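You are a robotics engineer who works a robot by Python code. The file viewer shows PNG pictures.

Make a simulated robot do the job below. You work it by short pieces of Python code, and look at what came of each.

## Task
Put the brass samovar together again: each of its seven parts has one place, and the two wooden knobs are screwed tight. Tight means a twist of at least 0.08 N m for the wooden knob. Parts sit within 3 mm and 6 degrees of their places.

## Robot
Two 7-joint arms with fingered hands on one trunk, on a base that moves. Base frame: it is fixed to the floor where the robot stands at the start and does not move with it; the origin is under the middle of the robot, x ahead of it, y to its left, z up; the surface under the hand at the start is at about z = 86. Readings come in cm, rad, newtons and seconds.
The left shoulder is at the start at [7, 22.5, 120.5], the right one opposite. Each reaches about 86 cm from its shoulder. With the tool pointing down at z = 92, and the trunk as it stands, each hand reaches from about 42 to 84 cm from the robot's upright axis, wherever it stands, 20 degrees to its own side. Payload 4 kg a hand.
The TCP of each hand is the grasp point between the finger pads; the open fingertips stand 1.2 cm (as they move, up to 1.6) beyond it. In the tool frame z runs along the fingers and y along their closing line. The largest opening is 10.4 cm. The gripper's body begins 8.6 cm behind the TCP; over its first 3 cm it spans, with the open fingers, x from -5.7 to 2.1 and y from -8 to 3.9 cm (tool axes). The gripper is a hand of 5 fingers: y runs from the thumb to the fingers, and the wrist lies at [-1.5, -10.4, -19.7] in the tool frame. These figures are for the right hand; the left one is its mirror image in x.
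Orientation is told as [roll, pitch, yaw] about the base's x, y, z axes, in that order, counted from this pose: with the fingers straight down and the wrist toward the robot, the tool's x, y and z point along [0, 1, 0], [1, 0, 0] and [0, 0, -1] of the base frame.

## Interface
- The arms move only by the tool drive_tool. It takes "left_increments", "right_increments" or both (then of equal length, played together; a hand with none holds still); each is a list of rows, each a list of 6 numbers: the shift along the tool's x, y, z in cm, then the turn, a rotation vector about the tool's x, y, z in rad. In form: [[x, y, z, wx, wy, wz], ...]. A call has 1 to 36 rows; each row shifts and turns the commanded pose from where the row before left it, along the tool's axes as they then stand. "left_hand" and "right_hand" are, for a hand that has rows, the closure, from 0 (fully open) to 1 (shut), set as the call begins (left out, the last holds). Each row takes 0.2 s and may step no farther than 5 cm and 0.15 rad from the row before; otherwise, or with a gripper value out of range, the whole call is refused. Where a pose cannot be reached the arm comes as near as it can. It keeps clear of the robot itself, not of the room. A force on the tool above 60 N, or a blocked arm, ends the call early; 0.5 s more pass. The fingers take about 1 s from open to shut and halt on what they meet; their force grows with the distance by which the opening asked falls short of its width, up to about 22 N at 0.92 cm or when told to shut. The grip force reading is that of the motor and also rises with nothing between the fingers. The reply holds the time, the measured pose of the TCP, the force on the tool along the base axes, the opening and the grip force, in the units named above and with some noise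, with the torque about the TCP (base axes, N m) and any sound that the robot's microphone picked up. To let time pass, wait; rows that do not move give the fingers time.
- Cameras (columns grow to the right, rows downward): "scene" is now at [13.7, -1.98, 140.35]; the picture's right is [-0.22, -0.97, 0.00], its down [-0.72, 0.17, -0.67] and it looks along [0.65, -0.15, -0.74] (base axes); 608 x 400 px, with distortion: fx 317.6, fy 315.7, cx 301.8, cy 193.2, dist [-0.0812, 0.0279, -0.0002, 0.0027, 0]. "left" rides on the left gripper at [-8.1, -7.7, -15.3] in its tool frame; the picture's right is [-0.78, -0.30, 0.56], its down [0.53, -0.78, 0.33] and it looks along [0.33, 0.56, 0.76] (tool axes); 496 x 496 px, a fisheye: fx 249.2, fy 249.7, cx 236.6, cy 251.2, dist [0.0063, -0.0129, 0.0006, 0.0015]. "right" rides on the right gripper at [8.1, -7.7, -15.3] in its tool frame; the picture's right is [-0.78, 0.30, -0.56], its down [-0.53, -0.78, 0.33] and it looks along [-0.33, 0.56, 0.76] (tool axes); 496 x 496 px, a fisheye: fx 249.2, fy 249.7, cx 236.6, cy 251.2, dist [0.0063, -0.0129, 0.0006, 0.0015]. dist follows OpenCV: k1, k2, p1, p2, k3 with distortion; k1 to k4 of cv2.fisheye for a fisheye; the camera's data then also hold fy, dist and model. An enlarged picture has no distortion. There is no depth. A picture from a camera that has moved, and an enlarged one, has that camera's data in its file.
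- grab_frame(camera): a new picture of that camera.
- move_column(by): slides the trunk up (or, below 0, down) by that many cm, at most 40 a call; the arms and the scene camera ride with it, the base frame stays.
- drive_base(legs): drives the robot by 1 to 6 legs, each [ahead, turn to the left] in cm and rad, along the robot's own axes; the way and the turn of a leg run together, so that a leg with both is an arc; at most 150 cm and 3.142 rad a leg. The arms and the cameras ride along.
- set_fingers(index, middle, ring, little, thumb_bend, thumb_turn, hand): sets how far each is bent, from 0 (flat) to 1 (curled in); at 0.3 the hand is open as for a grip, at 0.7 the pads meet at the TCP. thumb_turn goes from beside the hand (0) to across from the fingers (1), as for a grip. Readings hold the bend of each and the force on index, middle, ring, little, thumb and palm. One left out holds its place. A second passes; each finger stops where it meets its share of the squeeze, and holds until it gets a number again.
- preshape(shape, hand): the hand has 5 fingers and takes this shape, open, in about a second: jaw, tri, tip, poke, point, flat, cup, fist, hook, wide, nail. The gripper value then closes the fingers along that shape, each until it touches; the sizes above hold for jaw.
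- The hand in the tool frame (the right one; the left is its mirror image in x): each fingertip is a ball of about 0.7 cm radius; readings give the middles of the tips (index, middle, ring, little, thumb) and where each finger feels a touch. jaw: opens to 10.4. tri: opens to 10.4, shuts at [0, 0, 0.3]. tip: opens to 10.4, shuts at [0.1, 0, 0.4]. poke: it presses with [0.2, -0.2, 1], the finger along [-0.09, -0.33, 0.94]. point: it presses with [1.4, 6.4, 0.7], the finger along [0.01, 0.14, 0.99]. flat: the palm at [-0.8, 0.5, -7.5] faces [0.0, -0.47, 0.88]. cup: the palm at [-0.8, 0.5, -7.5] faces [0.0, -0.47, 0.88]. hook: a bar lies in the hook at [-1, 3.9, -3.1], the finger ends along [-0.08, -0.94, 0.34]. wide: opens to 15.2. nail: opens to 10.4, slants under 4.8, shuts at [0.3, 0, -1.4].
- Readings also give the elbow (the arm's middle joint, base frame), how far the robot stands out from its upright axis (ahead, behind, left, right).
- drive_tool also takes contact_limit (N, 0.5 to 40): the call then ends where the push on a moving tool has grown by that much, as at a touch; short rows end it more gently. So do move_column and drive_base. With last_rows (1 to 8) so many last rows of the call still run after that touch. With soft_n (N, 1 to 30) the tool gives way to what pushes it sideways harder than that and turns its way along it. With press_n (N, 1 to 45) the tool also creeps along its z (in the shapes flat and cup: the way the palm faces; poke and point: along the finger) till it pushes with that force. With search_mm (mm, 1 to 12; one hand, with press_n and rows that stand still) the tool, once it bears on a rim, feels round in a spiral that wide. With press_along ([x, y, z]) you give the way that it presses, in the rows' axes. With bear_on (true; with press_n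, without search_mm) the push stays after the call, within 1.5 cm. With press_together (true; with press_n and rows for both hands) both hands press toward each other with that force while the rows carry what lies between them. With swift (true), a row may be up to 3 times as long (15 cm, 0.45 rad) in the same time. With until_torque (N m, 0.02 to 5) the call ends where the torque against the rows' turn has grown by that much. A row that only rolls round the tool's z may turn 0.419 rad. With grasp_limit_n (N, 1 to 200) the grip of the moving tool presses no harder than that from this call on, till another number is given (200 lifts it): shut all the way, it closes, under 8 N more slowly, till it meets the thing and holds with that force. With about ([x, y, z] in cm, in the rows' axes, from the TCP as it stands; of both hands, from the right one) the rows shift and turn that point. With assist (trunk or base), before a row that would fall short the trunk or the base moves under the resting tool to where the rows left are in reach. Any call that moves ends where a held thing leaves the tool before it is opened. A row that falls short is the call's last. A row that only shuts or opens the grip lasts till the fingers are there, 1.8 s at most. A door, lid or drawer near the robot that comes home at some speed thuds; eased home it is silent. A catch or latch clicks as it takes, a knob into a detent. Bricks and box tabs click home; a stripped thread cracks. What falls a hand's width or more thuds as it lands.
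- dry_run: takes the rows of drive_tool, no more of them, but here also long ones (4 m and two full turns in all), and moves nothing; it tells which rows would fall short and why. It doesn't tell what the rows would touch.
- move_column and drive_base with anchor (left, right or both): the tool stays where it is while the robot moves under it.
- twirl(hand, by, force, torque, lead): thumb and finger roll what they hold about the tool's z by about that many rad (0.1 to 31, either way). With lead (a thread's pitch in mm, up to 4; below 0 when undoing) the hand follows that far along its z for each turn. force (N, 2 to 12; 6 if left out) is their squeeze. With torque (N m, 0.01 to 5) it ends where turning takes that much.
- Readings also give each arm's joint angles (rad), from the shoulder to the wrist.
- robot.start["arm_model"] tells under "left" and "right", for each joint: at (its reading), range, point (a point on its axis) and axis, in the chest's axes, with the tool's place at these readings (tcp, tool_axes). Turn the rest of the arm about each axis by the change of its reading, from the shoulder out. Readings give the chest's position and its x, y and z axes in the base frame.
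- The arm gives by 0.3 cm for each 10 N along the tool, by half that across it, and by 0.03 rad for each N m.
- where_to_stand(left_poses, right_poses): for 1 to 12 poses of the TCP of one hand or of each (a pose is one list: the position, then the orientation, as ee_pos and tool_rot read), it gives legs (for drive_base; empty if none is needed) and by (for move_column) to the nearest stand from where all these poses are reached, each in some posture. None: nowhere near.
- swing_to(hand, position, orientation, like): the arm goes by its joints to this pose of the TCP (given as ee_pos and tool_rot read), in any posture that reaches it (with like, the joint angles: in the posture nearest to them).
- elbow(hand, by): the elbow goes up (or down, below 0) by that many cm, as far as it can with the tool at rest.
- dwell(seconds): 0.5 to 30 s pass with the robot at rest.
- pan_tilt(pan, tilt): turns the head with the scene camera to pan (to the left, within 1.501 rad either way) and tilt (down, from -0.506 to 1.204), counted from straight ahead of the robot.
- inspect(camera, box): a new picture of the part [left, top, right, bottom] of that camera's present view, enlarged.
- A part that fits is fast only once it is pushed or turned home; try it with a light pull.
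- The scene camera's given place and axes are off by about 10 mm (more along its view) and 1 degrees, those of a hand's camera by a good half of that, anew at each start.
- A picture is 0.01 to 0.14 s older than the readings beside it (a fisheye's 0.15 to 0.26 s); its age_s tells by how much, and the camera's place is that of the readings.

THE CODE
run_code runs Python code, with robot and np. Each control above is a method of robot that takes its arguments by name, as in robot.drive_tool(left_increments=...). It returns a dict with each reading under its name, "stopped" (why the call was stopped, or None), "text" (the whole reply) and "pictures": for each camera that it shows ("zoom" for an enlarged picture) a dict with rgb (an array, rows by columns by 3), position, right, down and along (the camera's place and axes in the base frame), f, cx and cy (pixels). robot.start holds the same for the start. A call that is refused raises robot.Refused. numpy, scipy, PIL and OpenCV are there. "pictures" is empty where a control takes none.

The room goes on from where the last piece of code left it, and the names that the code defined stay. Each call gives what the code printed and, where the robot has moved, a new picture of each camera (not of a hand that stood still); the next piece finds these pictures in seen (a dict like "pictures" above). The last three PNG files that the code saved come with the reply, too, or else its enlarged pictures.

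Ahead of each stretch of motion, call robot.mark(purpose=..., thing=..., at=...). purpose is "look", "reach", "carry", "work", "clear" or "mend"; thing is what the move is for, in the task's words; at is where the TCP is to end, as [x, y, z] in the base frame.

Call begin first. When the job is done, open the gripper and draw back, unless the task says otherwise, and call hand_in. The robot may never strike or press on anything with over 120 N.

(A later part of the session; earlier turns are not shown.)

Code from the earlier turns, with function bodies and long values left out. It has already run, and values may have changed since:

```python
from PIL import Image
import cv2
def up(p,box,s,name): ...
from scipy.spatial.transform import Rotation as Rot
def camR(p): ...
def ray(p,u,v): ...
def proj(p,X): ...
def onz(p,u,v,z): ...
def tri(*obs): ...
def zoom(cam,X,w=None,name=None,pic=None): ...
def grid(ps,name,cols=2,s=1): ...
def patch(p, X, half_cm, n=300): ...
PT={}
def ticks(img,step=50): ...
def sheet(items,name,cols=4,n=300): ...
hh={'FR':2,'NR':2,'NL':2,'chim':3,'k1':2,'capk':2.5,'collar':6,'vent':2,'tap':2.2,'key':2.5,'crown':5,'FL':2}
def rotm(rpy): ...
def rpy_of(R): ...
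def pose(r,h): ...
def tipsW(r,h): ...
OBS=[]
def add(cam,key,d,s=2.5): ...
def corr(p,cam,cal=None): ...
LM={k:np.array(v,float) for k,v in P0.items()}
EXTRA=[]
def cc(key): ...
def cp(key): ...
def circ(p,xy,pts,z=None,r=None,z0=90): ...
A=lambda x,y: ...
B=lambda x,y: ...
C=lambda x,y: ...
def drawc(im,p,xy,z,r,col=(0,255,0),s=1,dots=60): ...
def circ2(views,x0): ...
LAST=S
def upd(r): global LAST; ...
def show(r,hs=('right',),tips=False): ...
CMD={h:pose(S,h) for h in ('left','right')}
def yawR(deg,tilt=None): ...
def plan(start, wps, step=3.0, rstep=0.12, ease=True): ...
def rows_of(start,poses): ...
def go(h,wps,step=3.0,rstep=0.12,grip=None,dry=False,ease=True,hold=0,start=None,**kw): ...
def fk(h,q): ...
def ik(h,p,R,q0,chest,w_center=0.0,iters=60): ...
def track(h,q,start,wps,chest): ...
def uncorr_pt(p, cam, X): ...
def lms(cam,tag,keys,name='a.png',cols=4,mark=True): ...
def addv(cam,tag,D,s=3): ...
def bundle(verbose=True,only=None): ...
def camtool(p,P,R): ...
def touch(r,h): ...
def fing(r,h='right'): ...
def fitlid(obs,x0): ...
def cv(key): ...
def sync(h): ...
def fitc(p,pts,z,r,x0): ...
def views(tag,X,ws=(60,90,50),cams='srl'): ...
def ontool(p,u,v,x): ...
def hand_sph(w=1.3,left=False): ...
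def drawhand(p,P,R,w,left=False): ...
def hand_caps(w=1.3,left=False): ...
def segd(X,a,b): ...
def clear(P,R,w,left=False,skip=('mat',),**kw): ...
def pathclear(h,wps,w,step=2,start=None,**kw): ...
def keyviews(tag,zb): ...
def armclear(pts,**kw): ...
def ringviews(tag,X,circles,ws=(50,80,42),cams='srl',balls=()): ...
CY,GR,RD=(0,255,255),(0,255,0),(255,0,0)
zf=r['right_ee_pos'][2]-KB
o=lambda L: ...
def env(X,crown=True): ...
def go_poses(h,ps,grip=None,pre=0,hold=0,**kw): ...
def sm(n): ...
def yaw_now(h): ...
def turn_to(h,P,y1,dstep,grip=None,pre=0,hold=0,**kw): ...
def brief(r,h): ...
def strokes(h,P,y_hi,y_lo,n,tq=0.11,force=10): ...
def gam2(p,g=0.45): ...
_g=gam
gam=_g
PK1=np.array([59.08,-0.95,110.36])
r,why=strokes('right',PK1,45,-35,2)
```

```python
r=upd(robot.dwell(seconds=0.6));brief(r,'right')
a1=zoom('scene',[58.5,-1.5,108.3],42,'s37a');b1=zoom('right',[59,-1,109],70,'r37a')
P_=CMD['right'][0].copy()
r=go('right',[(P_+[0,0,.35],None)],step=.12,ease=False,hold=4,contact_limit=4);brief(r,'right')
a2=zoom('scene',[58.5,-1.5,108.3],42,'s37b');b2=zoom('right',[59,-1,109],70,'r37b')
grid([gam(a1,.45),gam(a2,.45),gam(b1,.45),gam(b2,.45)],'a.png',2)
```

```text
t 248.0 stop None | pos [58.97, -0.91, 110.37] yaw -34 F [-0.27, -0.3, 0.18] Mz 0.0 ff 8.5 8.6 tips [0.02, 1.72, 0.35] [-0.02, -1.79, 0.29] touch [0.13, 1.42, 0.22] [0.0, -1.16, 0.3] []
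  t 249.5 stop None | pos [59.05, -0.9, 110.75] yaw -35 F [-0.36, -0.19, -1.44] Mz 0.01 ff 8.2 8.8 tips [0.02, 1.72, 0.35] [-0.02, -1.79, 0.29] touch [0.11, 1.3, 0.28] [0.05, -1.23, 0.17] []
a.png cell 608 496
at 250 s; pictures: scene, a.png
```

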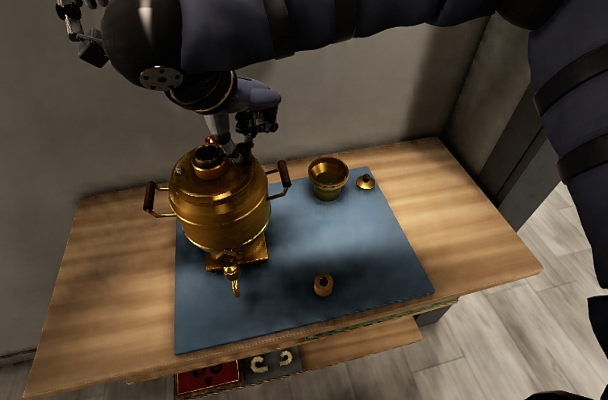

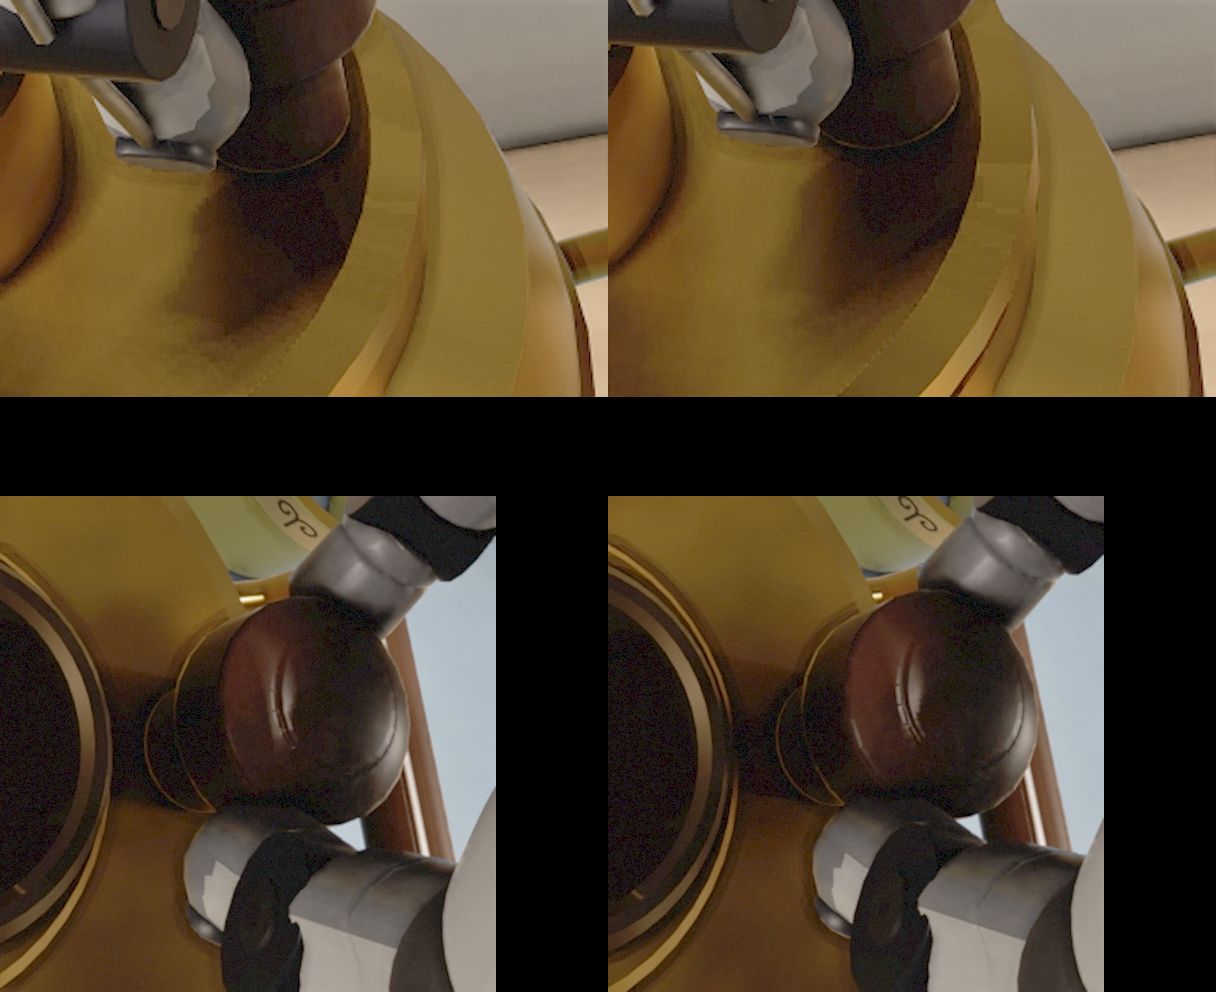

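```python
r=go('right',[(P_,None)],step=.18,ease=False,hold=1);brief(r,'right')
PK1=np.array([59.15,-0.96,110.32])
r,why=strokes('right',PK1,45,-35,3);print(why)
```

```text
t 250.3 stop None | pos [58.9, -0.99, 110.38] yaw -35 F [0.6, -1.0, -0.9] Mz 0.02 ff 8.5 8.8 tips [0.02, 1.72, 0.35] [-0.02, -1.79, 0.29] touch [0.1, 1.31, 0.3] [-0.01, -1.18, 0.21] []
  t 256.5 stop None | pos [59.07, -0.98, 110.5] yaw 45 F [0.14, 0.42, 0.19] Mz 0.02 ff 8.8 8.4 tips [-0.06, 1.81, 0.38] [0.05, -1.75, 0.22] touch [0.0, 1.31, 0.41] [0.06, -1.13, 0.16] []
  t 259.6 stop None | pos [58.94, -0.95, 110.5] yaw -34 F [-0.8, 0.7, -0.4] Mz 0.0 ff 8.7 9.2 tips [-0.06, 1.81, 0.38] [-0.14, -1.72, 0.19] touch [0.03, 1.22, 0.36] [0.01, -1.23, 0.2] []
  t 265.6 stop None | pos [59.0, -0.81, 110.57] yaw 45 F [0.1, 0.6, 0.1] Mz -0.01 ff 9.8 8.8 tips [0.01, 1.59, 0.4] [-0.02, -1.91, 0.35] touch [-0.14, 1.23, 0.41] [0.05, -1.46, 0.35] []
  t 268.8 stop None | pos [59.07, -0.88, 110.58] yaw -35 F [-0.5, -1.0, 0.3] Mz 0.06 ff 8.8 9.9 tips [0.01, 1.59, 0.4] [-0.02, -1.91, 0.35] touch [-0.1, 1.17, 0.4] [0.08, -1.46, 0.28] []
  t 274.8 stop None | pos [59.19, -1.03, 110.57] yaw 45 F [0.05, 0.24, 0.15] Mz -0.03 ff 9.2 9.1 tips [0.0, 1.62, 0.42] [0.01, -1.94, 0.28] touch [0.09, 1.17, 0.35] [-0.01, -1.34, 0.27] []
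  t 277.9 stop None | pos [59.05, -0.95, 110.52] yaw -34 F [-1.5, -0.7, -0.3] Mz 0.07 ff 8.8 10.5 tips [0.11, 1.48, 0.43] [-0.3, -1.86, 0.26] touch [-0.04, 1.1, 0.47] [-0.17, -1.39, 0.28] []
more
at 278 s; pictures: scene, right
```

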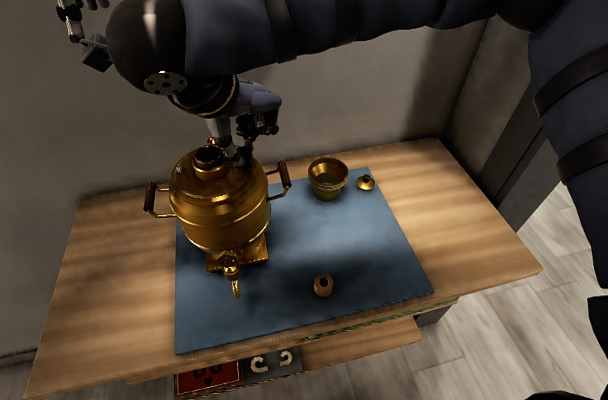

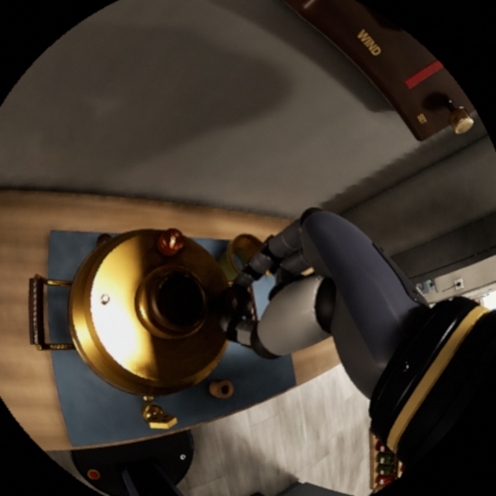

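```python
def mz(h,n=4):
    v=[];F=[]
    for i in range(n):
        r=upd(robot.dwell(seconds=0.5));v.append(r[h+'_moment'][2]);F.append(r[h+'_mean force'])
    print('  Mz',v,'mean %.3f'%np.mean(v),'F',np.mean(F,axis=0));return np.mean(v)
mz('right',3);brief(LAST,'right')
PK1=np.array([59.15,-0.96,110.12])
r=turn_to('right',PK1,25,0.115,grip=0.68,pre=2);brief(r,'right')
r=go_poses('right',[CMD['right']],grip=1.0,hold=5,grasp_limit_n=15);brief(r,'right')
```

```text
Mz [0.08, 0.09, 0.07] mean 0.080 F [-1.82 -0.42  0.22]
  t 279.4 stop None | pos [59.05, -0.96, 110.53] yaw -34 F [-2.33, -0.2, 0.66] Mz 0.07 ff 8.3 10.0 tips [0.11, 1.48, 0.43] [-0.11, -1.81, 0.32] touch [0.09, 1.07, 0.41] [0.01, -1.43, 0.27] []
  t 283.0 stop None | pos [58.98, -1.05, 110.37] yaw 25 F [-0.2, -1.3, 0.8] Mz 0.0 ff 0.0 0.0 tips [0.04, 2.44, 0.4] [0.05, -2.44, 0.29] touch None None []
  t 285.3 stop None | pos [58.96, -1.04, 110.34] yaw 25 F [-0.33, 0.26, 0.07] Mz 0.04 ff 14.0 14.5 tips [0.02, 1.48, 0.41] [-0.12, -1.85, 0.37] touch [0.07, 1.07, 0.5] [0.03, -1.39, 0.32] []
at 285 s; pictures: scene, right
```

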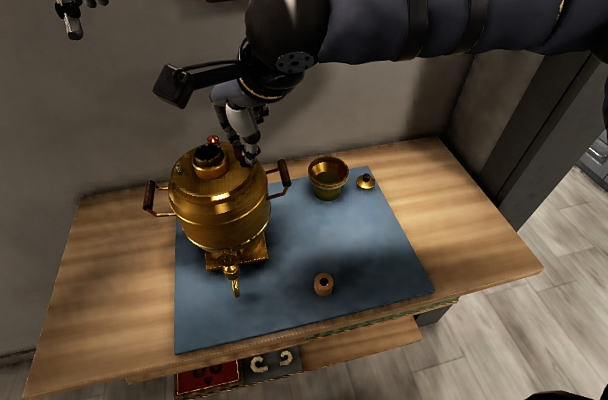

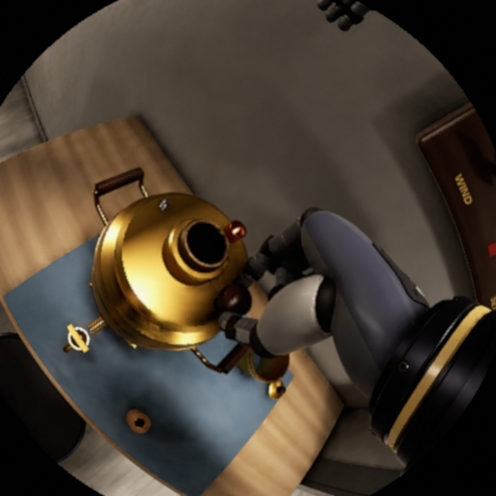

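```python
P_=CMD['right'][0].copy()
ps=[(P_,yawR(25-2.6*i)) for i in range(1,23)]
r=go_poses('right',ps,until_torque=0.125);brief(r,'right');print(r['stopped'])
mz('right',3);brief(LAST,'right')
```

```text
t 288.8 stop stopped in row 10 (right hand): the torque grew by the amount asked; the commanded pose is | pos [58.94, -1.03, 110.28] yaw 4 F [-1.7, -0.5, 0.2] Mz 0.11 ff 14.8 16.4 tips [0.26, 1.49, 0.4] [-0.08, -1.89, 0.3] touch [0.24, 1.07, 0.44] [0.06, -1.39, 0.39] []
stopped in row 10 (right hand): the torque grew by the amount asked; the commanded pose is now the measured one
  Mz [0.11, 0.17, 0.08] mean 0.120 F [-2.56 -1.67  0.  ]
  t 290.3 stop None | pos [58.84, -1.36, 110.23] yaw 3 F [-2.96, -3.19, 0.05] Mz 0.08 ff 10.5 15.0 tips [-0.05, 1.5, 0.38] [0.46, -1.9, 0.32] touch [0.29, 0.97, 0.48] [0.48, -1.39, 0.28] []
at 290 s; pictures: scene, right
```

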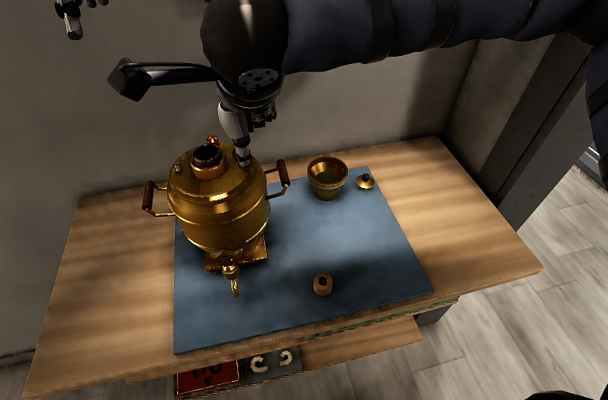

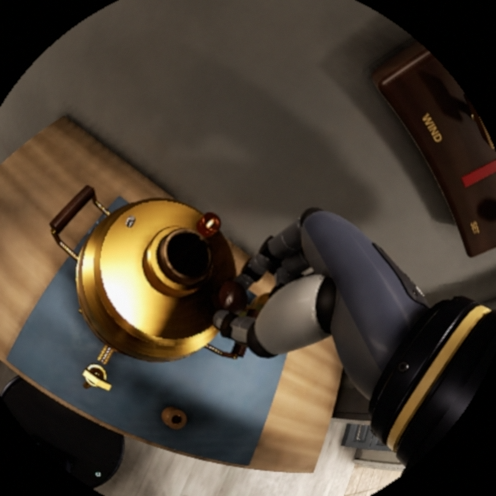

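```python
robot.mark(purpose='clear',thing='wooden knob',at=[58.9,-1.1,114])
sync('right')
r=go_poses('right',[CMD['right']],grip=0.62,hold=2);brief(r,'right')
CMD['right']=(np.array(r['right_ee_pos']),CMD['right'][1])
r=go('right',[(CMD['right'][0]+[0,0,3.5],None)],step=1.5,hold=2);brief(r,'right')
LM['C4']=LM['C3'].copy();LM['KN4']=LM['KN2'].copy();LM['ST4']=LM['ST2'].copy();LM['VT4']=LM['VT2'].copy();hh.update(C4=3,KN4=2.4,ST4=1.6,VT4=1.8)
lms('scene','s38',['C4','KN4','ST4','VT4','NL','NR','capk'],'a.png');lms('left','l38',['C4','KN4','ST4','VT4','k2','FL','NL'],'b.png');lms('right','r38',['C4','KN4','ST4','VT4'],'c.png')
```

```text
t 292.4 stop None | pos [59.05, -1.07, 110.25] yaw 3 F [-0.77, -0.83, 0.09] Mz 0.01 ff 0.0 0.1 tips [-0.01, 2.69, 0.45] [0.0, -2.76, 0.33] touch None None []
  t 293.4 stop None | pos [59.1, -0.99, 113.93] yaw 3 F [-0.38, -0.31, 0.13] Mz 0.02 ff 0.1 0.0 tips [-0.01, 2.69, 0.45] [0.0, -2.76, 0.33] touch None None []
a.png cell 300 300
b.png cell 300 300
c.png cell 300 300
at 293 s; pictures: scene, right, a.png, b.png, c.png
```

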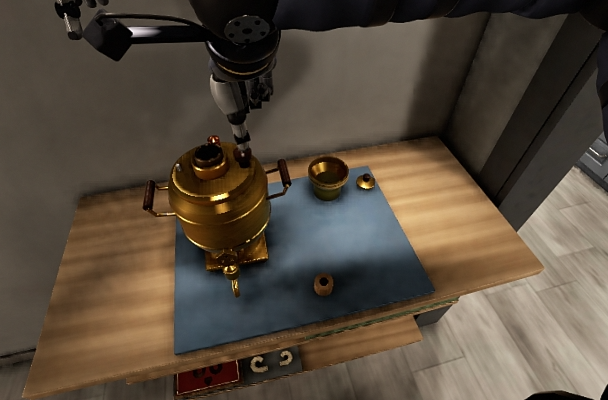

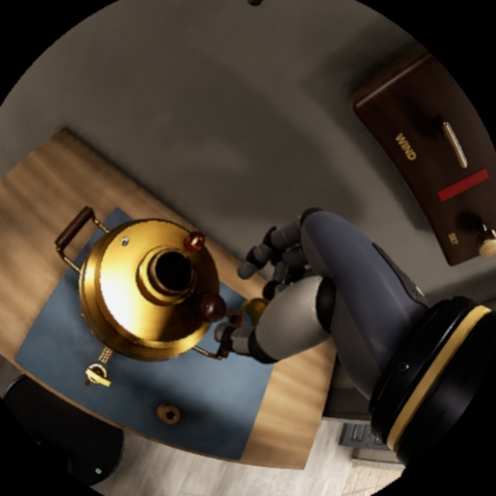

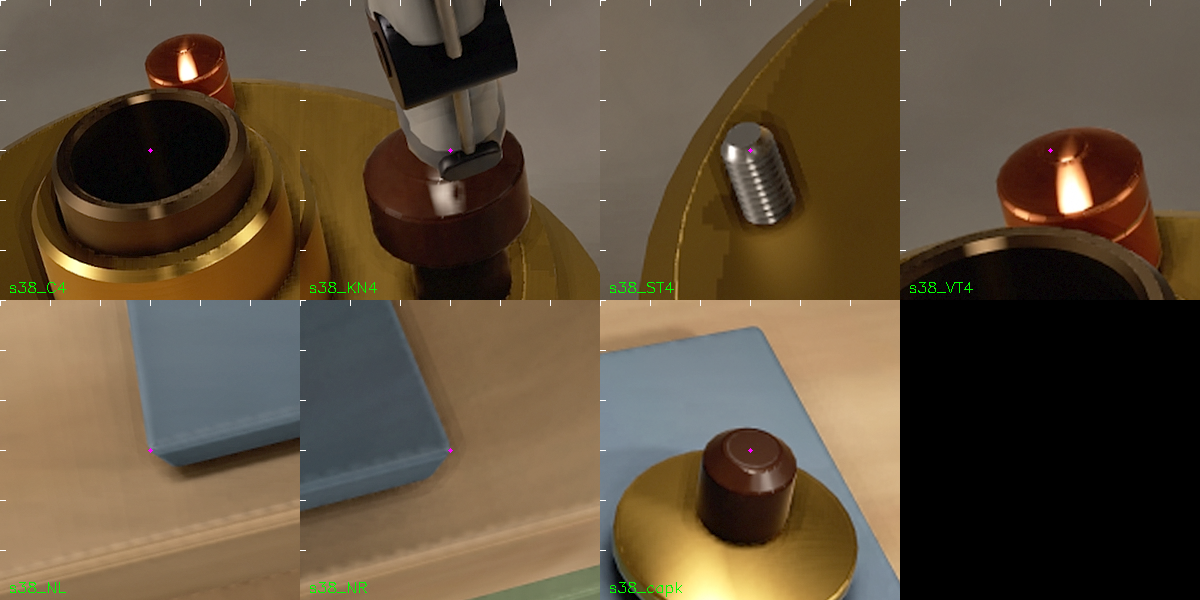

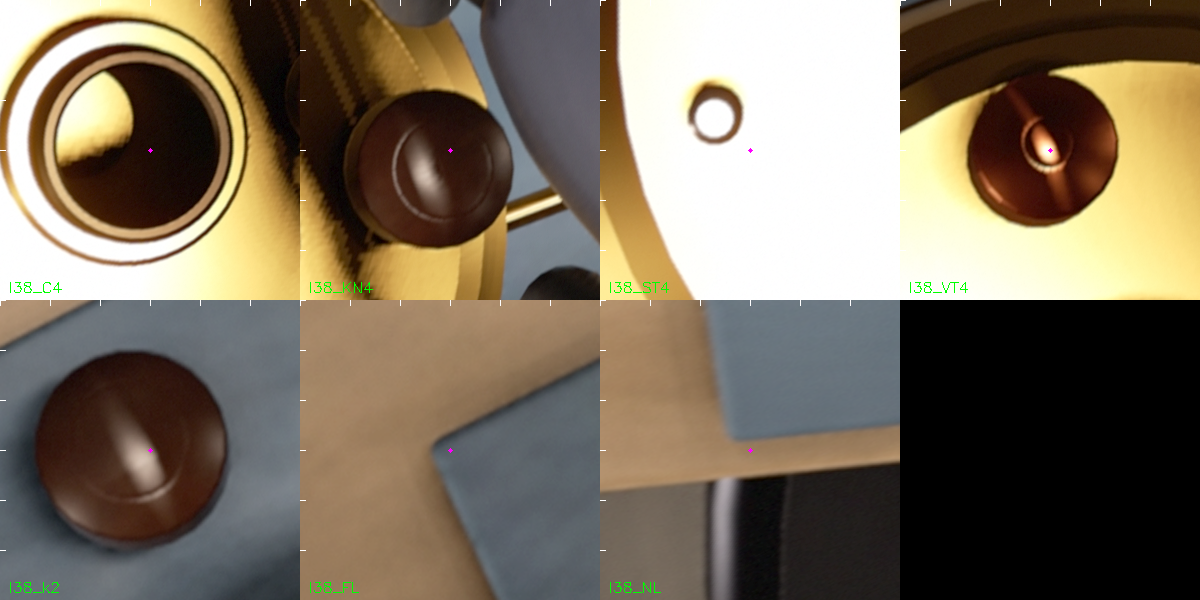

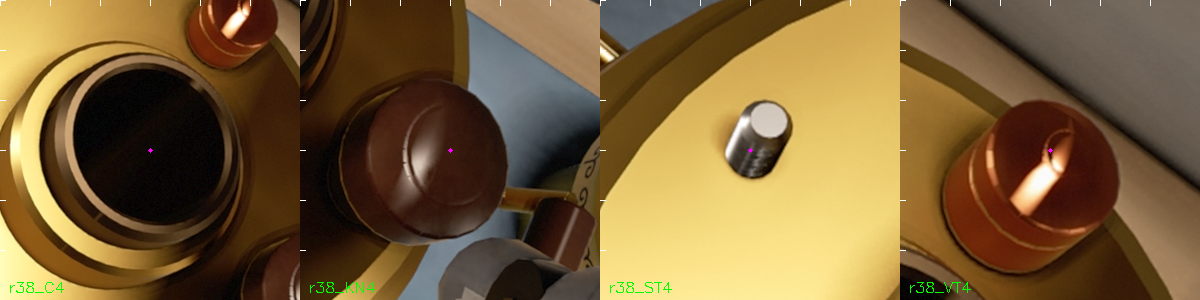

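```python
addv('scene','s38',dict(C4=(150,149),KN4=(144,172),ST4=(146,136),VT4=(170,149),NL=(152,149),NR=(151,151),capk=(151,149)),2.5)
addv('left','l38',dict(C4=(138,145),KN4=(136,169),ST4=(114,118),VT4=(147,142),k2=(131,147),FL=(130,145),NL=(129,141)),2.5)
addv('right','r38',dict(C4=(148,146),KN4=(137,160),ST4=(169,119),VT4=(162,141)),3)
EXTRA.append(lambda lm:np.r_[(lm['C4'][2]-lm['chim'][2])/.02,(lm['ST4'][2]-lm['SL'][2])/.03])
bundle(only=['C4','KN4','ST4','VT4','k2','capk','crown'])
CH=LM['C4'].copy();print('axis',(LM['KN4']+LM['ST4'])/2,np.degrees(np.arctan2(*(LM['KN4']-LM['ST4'])[1::-1])))
sync('left');sync('right');CMD['left']=(CMD['left'][0],yawR(0.05))
k2=LM['k2'].copy();PG2=np.array([k2[0],k2[1],k2[2]-.5+.35]);R2=yawR(-107)
wl=[([69.8,15.5,116],yawR(-70)),([70.8,13,103],R2),([71.15,7.6,95.5],R2),(PG2+[0,0,3.0],R2)]
print(pathclear('left',wl,2.8));print(pathclear('left',[(PG2,R2)],2.6,start=wl[-1]))
cpk=LM['capk'].copy()
wr=[([61,-10,113],yawR(12)),([66.5,-23.5,103],yawR(25)),([cpk[0],cpk[1],97],yawR(30))]
print(pathclear('right',wr,2.8))
_=go('left',wl+[(PG2,R2)],step=2.5,dry=True)
```

```text
rms 0.54
  big r38 VT4 [ 3.05 -0.96]
fix [-1.41 -0.91  0.03 -0.37  0.33 -0.18 -2.2  -0.49  0.09  0.57  0.74 -0.59  0.18  0.26 -1.26 -1.47 -0.12  0.26  0.44  0.34 -0.16 -0.    0.01  0.24]
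scene [-0.12  0.36  0.31] [-0.55 -0.43  0.61]
right [-0.05 -0.22 -0.26] [-0.12 -0.11  0.  ]
left [-0.55 -0.09  0.4 ] [-0.11  0.1   0.34]
capk [ 68.34 -26.06  90.33] [0.08 0.06 0.1 ]
crown [ 68.43 -17.16  93.55] [0.12 0.08 0.16]
k2 [71.24  6.81 89.8 ] [0.08 0.06 0.08]
C4 [ 59.26   3.84 110.96] [0.07 0.05 0.07]
KN4 [ 58.71  -0.83 110.46] [0.06 0.05 0.09]
ST4 [ 59.93   8.69 109.03] [0.06 0.05 0.07]
VT4 [ 64.1    3.31 109.79] [0.06 0.05 0.08]
axis [ 59.32   3.93 109.75] -97.28066372365069
{'wall': (1.38, [1.5, -10.4, -19.7], [71.2, 6.8, 92.7]), 'body': (1.43, [-0.7, 2.4, -8.2], [71.2, 7.3, 94.5]), 'hL': (2.92, [-8.4, -8.2, -16.0], [71.2, 6.8, 92.7])}
{'body': (1.44, [-0.7, 2.4, -8.2], [71.2, 6.8, 92.0]), 'hL': (1.43, [-8.4, -8.2, -16.0], [71.2, 6.8, 89.7]), 'wall': (1.38, [1.5, -10.4, -19.7], [71.2, 6.8, 92.0])}
{}
30 rows; every row is in reach
left fingertips at the last pose, as now bent (base frame): [[69.0, 1.4, 89.5], [70.6, 0.9, 89.4], [72.2, 0.3, 89.8], [73.7, 0.1, 91.7], [73.0, 12.5, 89.6]]
at 293 s; pictures: scene
```

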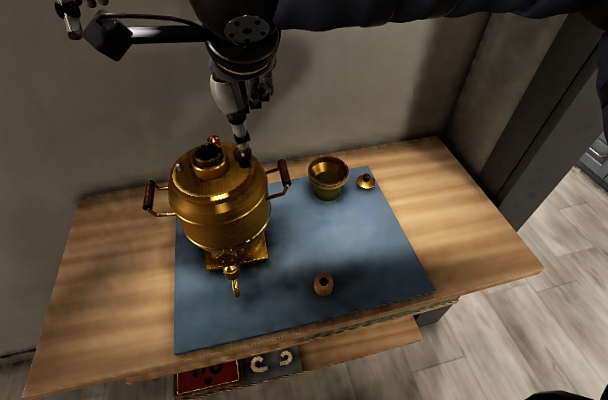

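```python
def go2(wl,wr,stepl=2.5,stepr=2.5,gl=None,gr=None,hold=0,**kw):
    pl_=plan(CMD['left'],wl,stepl);pr_=plan(CMD['right'],wr,stepr)
    a=rows_of(CMD['left'],pl_);b=rows_of(CMD['right'],pr_);n=max(len(a),len(b))+hold
    a+=[[0.]*6]*(n-len(a));b+=[[0.]*6]*(n-len(b));args=dict(left_increments=a,right_increments=b)
    if gl is not None: args['left_hand']=gl
    if gr is not None: args['right_hand']=gr
    r=upd(robot.drive_tool(**args,**kw))
    if r['stopped']: sync('left');sync('right')
    else: CMD['left']=pl_[-1];CMD['right']=pr_[-1]
    return r
robot.mark(purpose='reach',thing='wooden knob',at=[float(a) for a in PG2])
r=upd(robot.preshape(shape='tip',hand='left'))
r=go2([([69.8,15.5,116],yawR(-70)),([70.6,12,101],R2)],wr,2.5,2.5,gl=0.62,hold=2);show(r,('left','right'),tips=True)
P,R=pose(r,'left');zoom('scene',[68,17,108],200,'s39');im=drawhand(cv('s39'),P,R,2.7,True)
Image.fromarray(cv2.resize(im,None,fx=1.6,fy=1.6,interpolation=cv2.INTER_CUBIC)).save('a.png')
lms('left','l39',['k2','FL','C4','ST4'],'b.png')
```

```text
stopped: None t 299.4
left pos [70.57, 12.0, 101.1] rot [-0.003, -0.002, -1.863] F [0.6, 0.3, -0.8] M [0.01, -0.01, 0.01] open 4.02 ff [0.0, 0.0, 0.0, 0.0, 0.0, 0.0]
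  tips [[0.0, 2.74, 0.46], [0.88, -0.4, -4.76], [2.53, -0.7, -5.52], [3.72, -0.79, -6.18], [-0.06, -2.78, 0.3]] elbow [47.4, 34.81, 115.75] q [1.377, 0.428, -1.141, 0.998, 1.862, -1.599, -1.295]
right pos [68.36, -26.17, 96.88] rot [-0.005, 0.001, 0.523] F [0.9, 0.6, 0.9] M [0.01, -0.01, -0.01] open 3.88 ff [0.1, 0.1, 0.0, 0.0, 0.0, 0.0]
  tips [[-0.01, 2.69, 0.45], [-0.93, -0.43, -4.76], [-2.45, -0.69, -5.59], [-3.62, -0.85, -6.25], [0.0, -2.76, 0.33]] elbow [35.18, -50.45, 121.68] q [1.63, 1.059, -1.777, 1.74, 1.436, -0.78, 0.22]
  | left_mean force: [-0.25, -0.07, -0.22]
  | right_mean force: [-0.02, 0.0, -0.07]
  | left joints allow a turn about the tool's z of: [0.698, -4.189]
  | right joints allow a turn about the tool's z of: [2.967, -2.793]
b.png cell 300 300
at 299 s; pictures: scene, right, left, a.png, b.png
```

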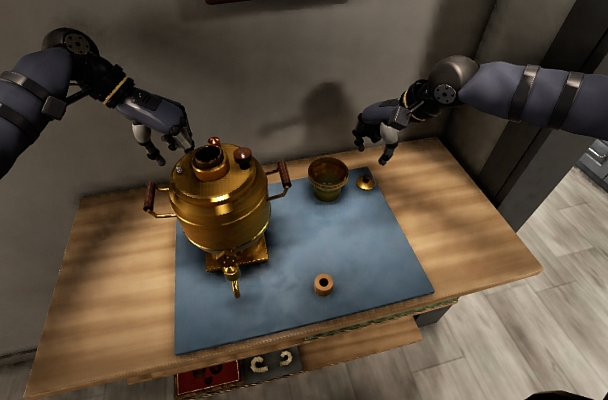

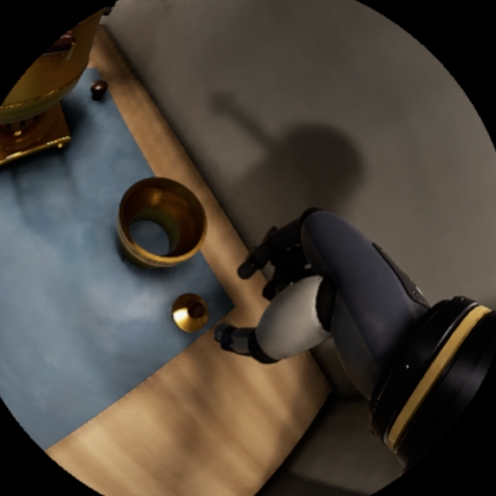

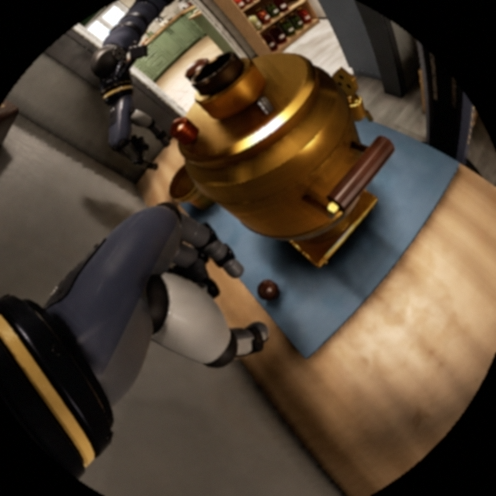

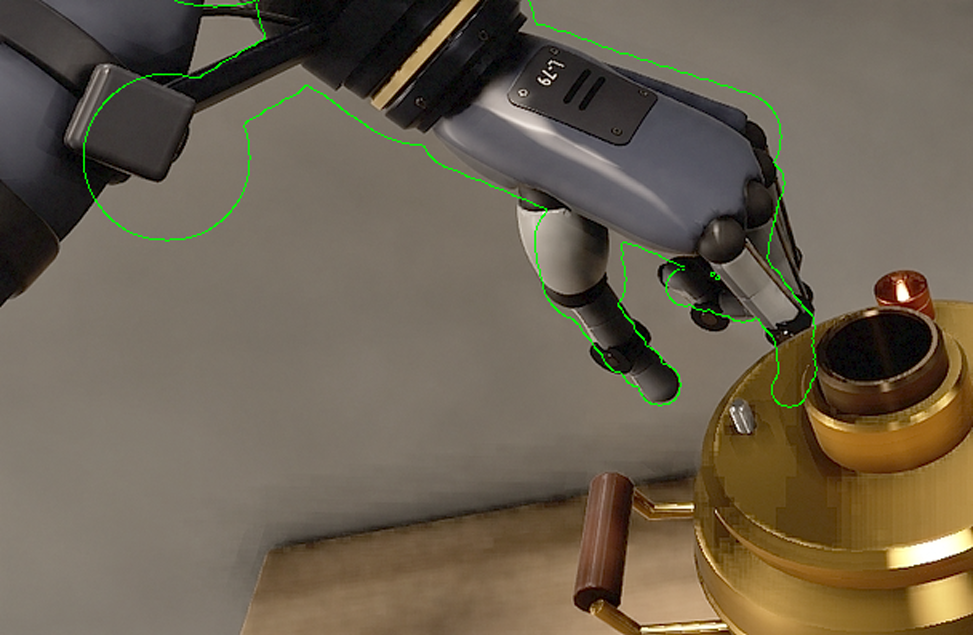

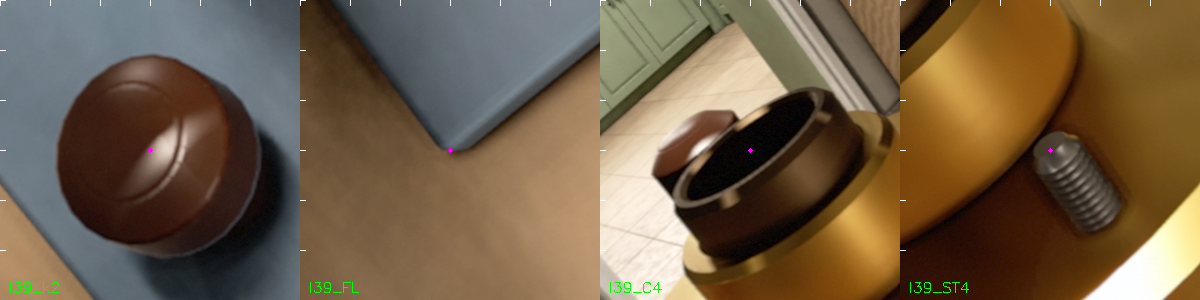

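```python
wl=[([71.15,7.6,95.5],R2),(PG2+[0,0,2.6],R2),(PG2,R2)]
pc=pathclear('left',wl,2.8);print(pc)
r=go('left',wl,step=1.0,hold=3,contact_limit=5);show(r,('left',));fing(r,'left');print(tipsW(r,'left')[[0,4]],PG2)
V=ringviews('40',k2-[0,0,.6],[(k2,k2[2],1.3,CY)],ws=(55,42,100),cams='rl',balls=tipsW(r,'left')[[0,4]])
```

```text
{'body': (1.44, [-0.7, 2.4, -8.2], [71.2, 7.3, 94.7]), 'wall': (1.38, [1.5, -10.4, -19.7], [71.2, 6.8, 92.1]), 'hL': (1.43, [-8.4, -8.2, -16.0], [71.2, 6.8, 89.7])}
stopped: None t 305.4
left pos [71.3, 6.71, 89.64] rot [-0.003, -0.002, -1.863] F [0.6, 0.1, 0.2] M [0.0, -0.01, 0.01] open 4.02 ff [0.0, 0.1, 0.0, 0.1, 0.0, 0.1]
  | left_mean force: [0.05, -0.07, -0.03]
  | right_mean force: [0.02, 0.11, 0.11]
  | left joints allow a turn about the tool's z of: [0.349, -3.84]
   tips [[0.0, 2.74, 0.46], [0.88, -0.4, -4.76], [-0.06, -2.78, 0.3]] ff [0.0, 0.1, 0.0, 0.1, 0.0, 0.1] touch None meanF [0.05, -0.07, -0.03] M [0.0, -0.01, 0.01]
[[70.51  4.09 89.19]
 [72.04  9.39 89.33]] [71.24  6.81 89.65]
a.png cell 496 496
at 305 s; pictures: scene, left, a.png
```

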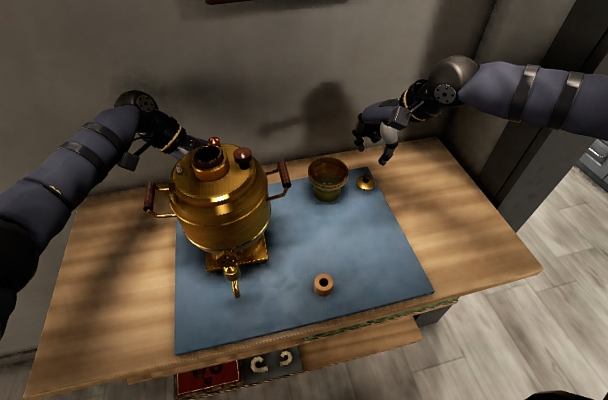

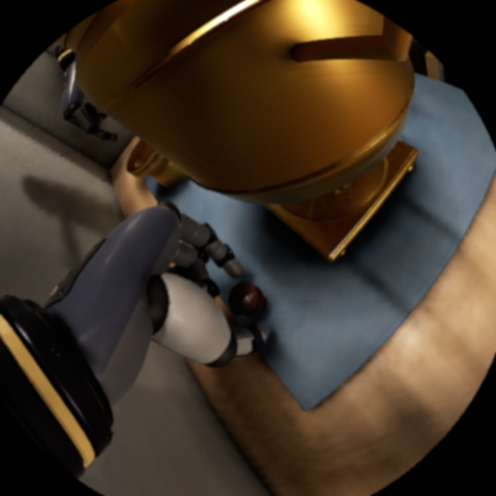

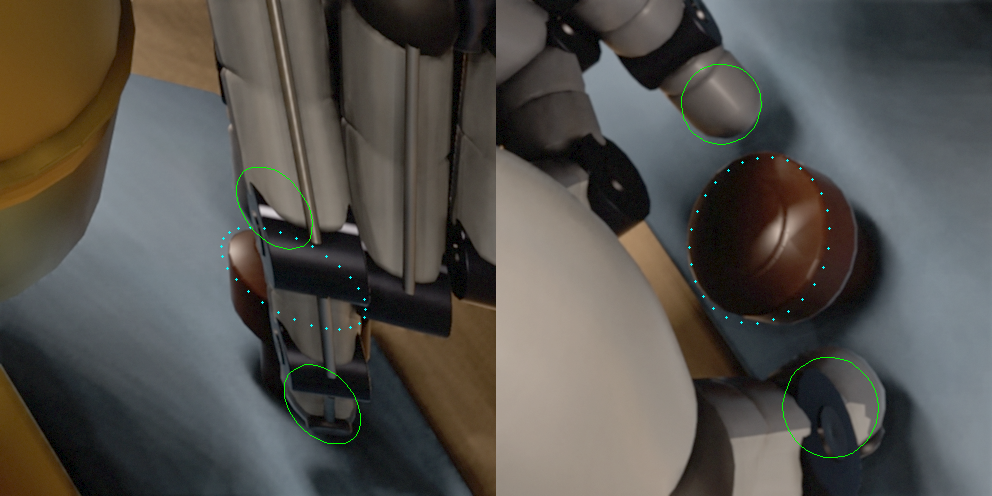

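```python
p0=CMD['left'][0]+[0,0.03,0.04]
r=go('left',[(p0,None)],grip=1.0,grasp_limit_n=8,hold=6);brief(r,'left')
KB2=r['left_ee_pos'][2]-LM['NR'][2];print(KB2)
s=LM['ST4'].copy()
robot.mark(purpose='carry',thing='wooden knob',at=[float(s[0]),float(s[1]),110.7])
r=go('left',[(p0+[0,0,1.5],None)],step=0.6,hold=2);brief(r,'left')
kk=np.array(r['left_ee_pos'])
V=ringviews('41',kk-[0,0,1],[(kk,kk[2]-KB2+2.62,1.3,CY),(kk,kk[2]-KB2,.82,GR)],ws=(55,42,100),cams='l')
wl=[([71.15,7.6,96],R2),([70,13,104],R2),([66.5,13,112.5],yawR(-70)),([61.5,10,113.6],yawR(-35)),([s[0],s[1],s[2]+KB2+.5],yawR(-22))]
print(pathclear('left',wl,1.9));_=go('left',wl,step=2.5,dry=True)
```

```text
t 307.9 stop None | pos [71.27, 7.02, 89.83] yaw -107 F [-0.31, -0.17, 0.04] Mz -0.01 ff 6.7 6.7 tips [-0.16, 1.85, 0.42] [0.03, -1.71, 0.27] touch [-0.04, 1.35, 0.36] [0.08, -1.19, 0.29] []
2.632598587388287
  t 309.2 stop None | pos [71.17, 6.87, 91.25] yaw -107 F [0.04, 0.02, -0.09] Mz 0.0 ff 6.6 6.8 tips [-0.16, 1.85, 0.42] [0.03, -1.71, 0.27] touch [0.03, 1.47, 0.41] [0.05, -1.08, 0.34] []
a.png cell 496 496
{'body': (1.44, [-0.7, 2.4, -8.2], [71.2, 7.0, 93.2]), 'hL': (2.3, [-8.4, -8.2, -16.0], [71.2, 6.9, 91.6]), 'wall': (1.38, [1.5, -10.4, -19.7], [71.2, 6.9, 91.6])}
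25 rows; every row is in reach
left fingertips at the last pose, as now bent (base frame): [[61.6, 7.9, 111.9], [60.1, 9.6, 118.2], [60.5, 11.2, 118.9], [60.8, 12.3, 119.4], [58.3, 9.3, 112.0]]
at 309 s; pictures: scene, left, a.png
```

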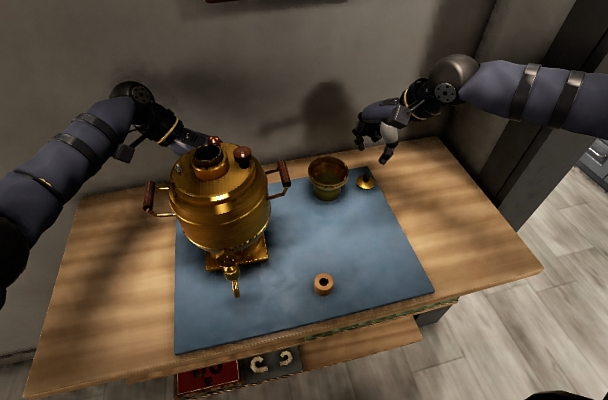

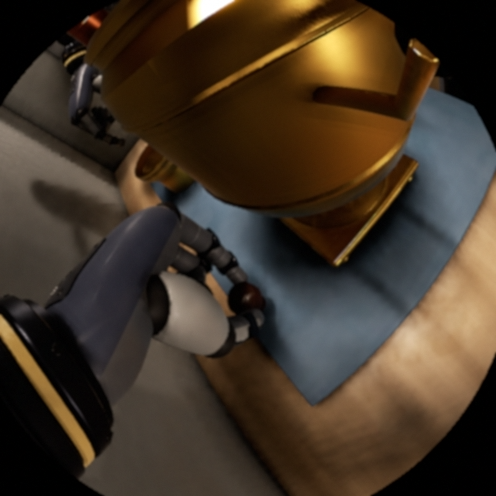

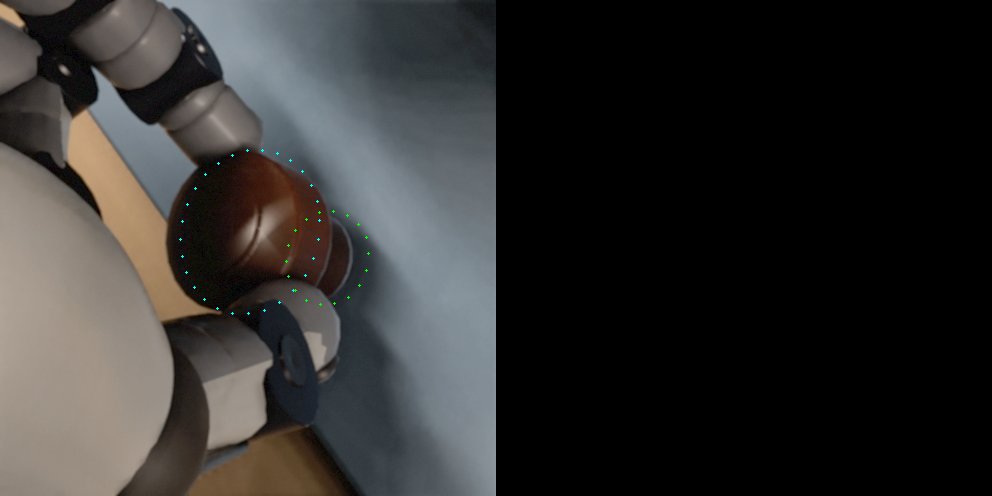

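```python
wl=[([71.15,7.6,96],R2),([70,13,104],R2),([66.5,13,112.5],yawR(-70)),([61.5,10,113.6],yawR(-10)),([s[0],s[1],s[2]+KB2+.45],yawR(28))]
pc=pathclear('left',wl,1.9);print(pc);assert min(v[0] for v in pc.values())>1
r=go('left',wl,step=2.5,rstep=0.13,hold=3);brief(r,'left');print(r['left_joint angles'],r['left_elbow'])
zf=r['left_ee_pos'][2]-KB2
V=ringviews('42',s+[0,0,1],[(s,zf+2.62,1.3,RD),(s,zf,.82,GR),(s,s[2]-1.05,.29,CY)],ws=(50,42,90),cams='sl')
```

```text
{'body': (1.35, [0.0, -1.9, 0.3], [59.9, 8.7, 112.1]), 'hL': (2.29, [-8.4, -8.2, -16.0], [71.2, 6.9, 91.6]), 'wall': (1.38, [1.5, -10.4, -19.7], [71.2, 6.9, 91.6])}
Traceback (most recent call last):
  File "code86", line 4, in <module>
    r=go('left',wl,step=2.5,rstep=0.13,hold=3);brief(r,'left');print(r['left_joint angles'],r['left_elbow'])
  File "code12", line 57, in go
    r=upd(robot.drive_tool(**a,**kw))
          ~~~~~~~~~~~~~~~~^^^^^^^^^^
Refused: the rows must be a list of 1 to 36 entries
at 309 s; pictures: none, as the robot has not moved
```

```python
def plan(start,wps,step=3.0,rstep=0.12,ease=True,_old=plan):
    return _old(start,wps,step,rstep,ease)
def plan_flat(start,wps,step,rstep,lead=3):
    # dense path, then constant pace with short ramps at both ends
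    D=plan(start,wps,step/12,rstep/12,False);D=[start]+D
    c=np.r_[0,np.cumsum([max(np.linalg.norm(D[i+1][0]-D[i][0])/step,np.linalg.norm(Rot.from_matrix(D[i][1].T@D[i+1][1]).as_rotvec())/rstep) for i in range(len(D)-1)])]
    n=int(np.ceil(c[-1]))+lead;w=np.minimum(1,np.minimum(np.arange(1,n+1),np.arange(n,0,-1))/(lead+1));t=np.cumsum(w)/w.sum()*c[-1]
    return [D[min(len(D)-1,int(np.argmin(np.abs(c-x))))] for x in t[:-1]]+[D[-1]]
ps=plan_flat(CMD['left'],wl,2.8,0.13);print(len(ps),np.abs(np.array(rows_of(CMD['left'],ps))).max(0))
r=go_poses('left',ps,hold=3);brief(r,'left');print(r['left_joint angles'],r['left_elbow'])
zf=r['left_ee_pos'][2]-KB2
V=ringviews('42',s+[0,0,1],[(s,zf+2.62,1.3,RD),(s,zf,.82,GR),(s,s[2]-1.05,.29,CY)],ws=(50,42,90),cams='sl')
```

```text
27 [0.88 1.66 2.71 0.   0.   0.14]
  t 315.3 stop None | pos [59.82, 8.66, 112.17] yaw 28 F [-0.13, 0.15, -0.45] Mz 0.01 ff 6.7 6.6 tips [-0.13, 1.88, 0.45] [-0.09, -1.71, 0.29] touch [0.0, 1.33, 0.46] [-0.02, -1.08, 0.28] []
[1.915, 0.473, -1.581, 1.962, 1.299, -1.827, 1.892] [45.53, 35.97, 130.6]
a.png cell 608 496
at 315 s; pictures: scene, left, a.png
```

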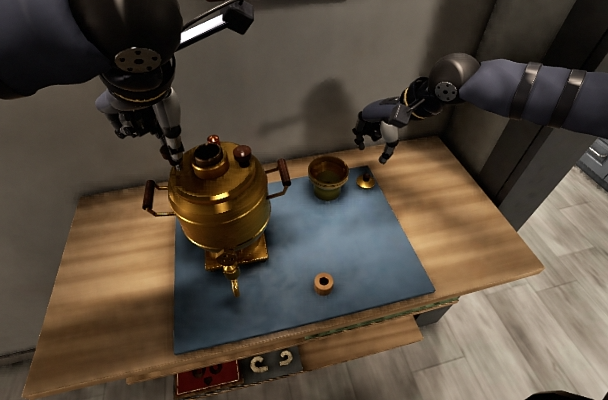

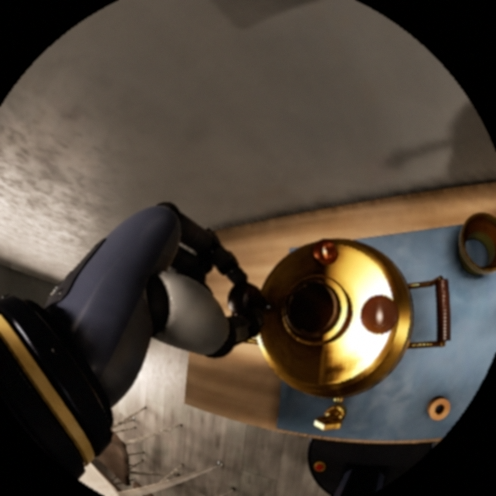

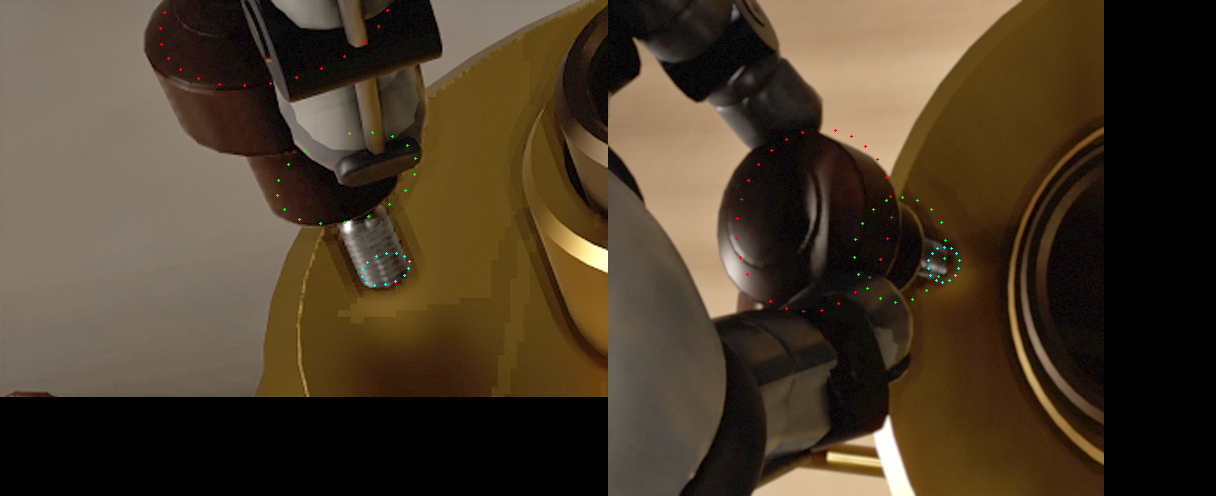

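```python
p0=CMD['left'][0]+[0.04,-0.16,0]
r=go('left',[(p0-[0,0,.2],None),(p0-[0,0,1.7],None)],step=0.12,ease=False,contact_limit=2.5);brief(r,'left')
zf=r['left_ee_pos'][2]-KB2;print('foot z',zf,'stud top',s[2])
V=ringviews('43',s+[0,0,.3],[(s,zf+2.62,1.3,RD),(s,zf,.82,GR)],ws=(50,42,90),cams='sl')
```

```text
t 318.7 stop stopped in row 14 (left hand): the force on the tool changed by as much as was asked; the  | pos [60.02, 8.54, 110.78] yaw 28 F [-0.2, -0.9, -1.1] Mz -0.03 ff 6.5 7.0 tips [-0.12, 1.67, 0.35] [-0.09, -1.71, 0.29] touch [-0.02, 1.29, 0.32] [0.05, -1.13, 0.28] []
foot z 108.14740141261171 stud top 109.03478213049756
a.png cell 608 496
at 319 s; pictures: scene, left, a.png
```

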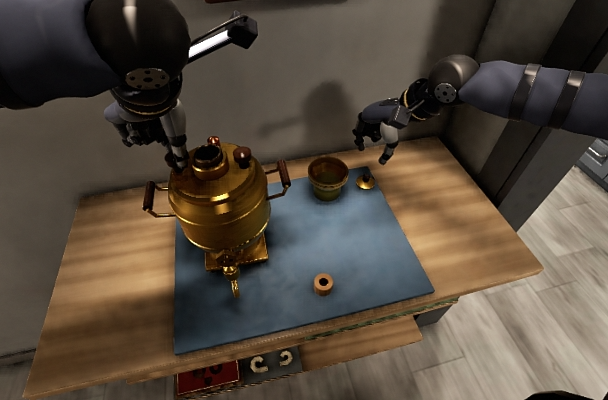

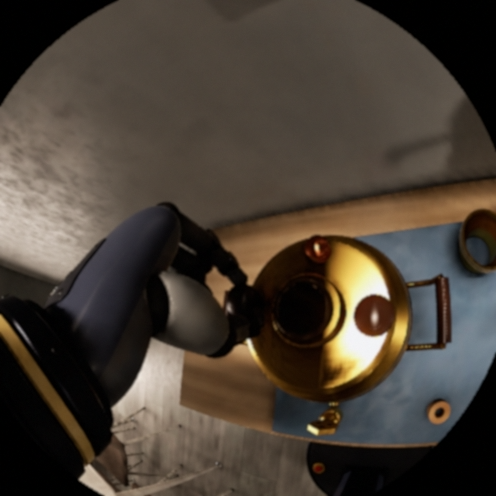

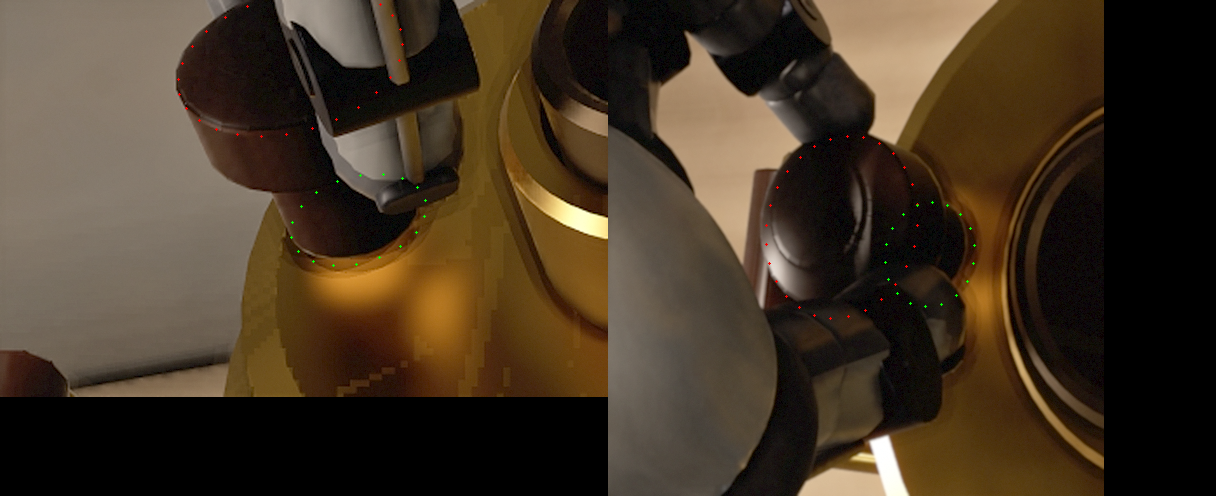

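```python
robot.mark(purpose='work',thing='wooden knob',at=[59.25,8.62,110.4])
CMD['left']=(np.array([60.0,8.54,110.76]),yawR(28))
r=turn_to('left',[59.15,8.58,110.64],-45,0.1,hold=2,until_torque=0.11);brief(r,'left')
SLn=np.array([59.28,8.65,0])
V=ringviews('44',SLn+[0,0,109.4],[(SLn,110.85,1.3,RD),(SLn,108.23,.82,GR)],ws=(50,42,90),cams='sl')
```

```text
t 322.3 stop None | pos [59.1, 8.43, 110.81] yaw -45 F [0.92, -0.68, 0.5] Mz 0.02 ff 6.9 5.8 tips [-0.1, 1.84, 0.39] [0.0, -1.62, 0.35] touch [0.0, 1.37, 0.43] [0.22, -0.98, 0.33] []
a.png cell 608 496
at 322 s; pictures: scene, left, a.png
```

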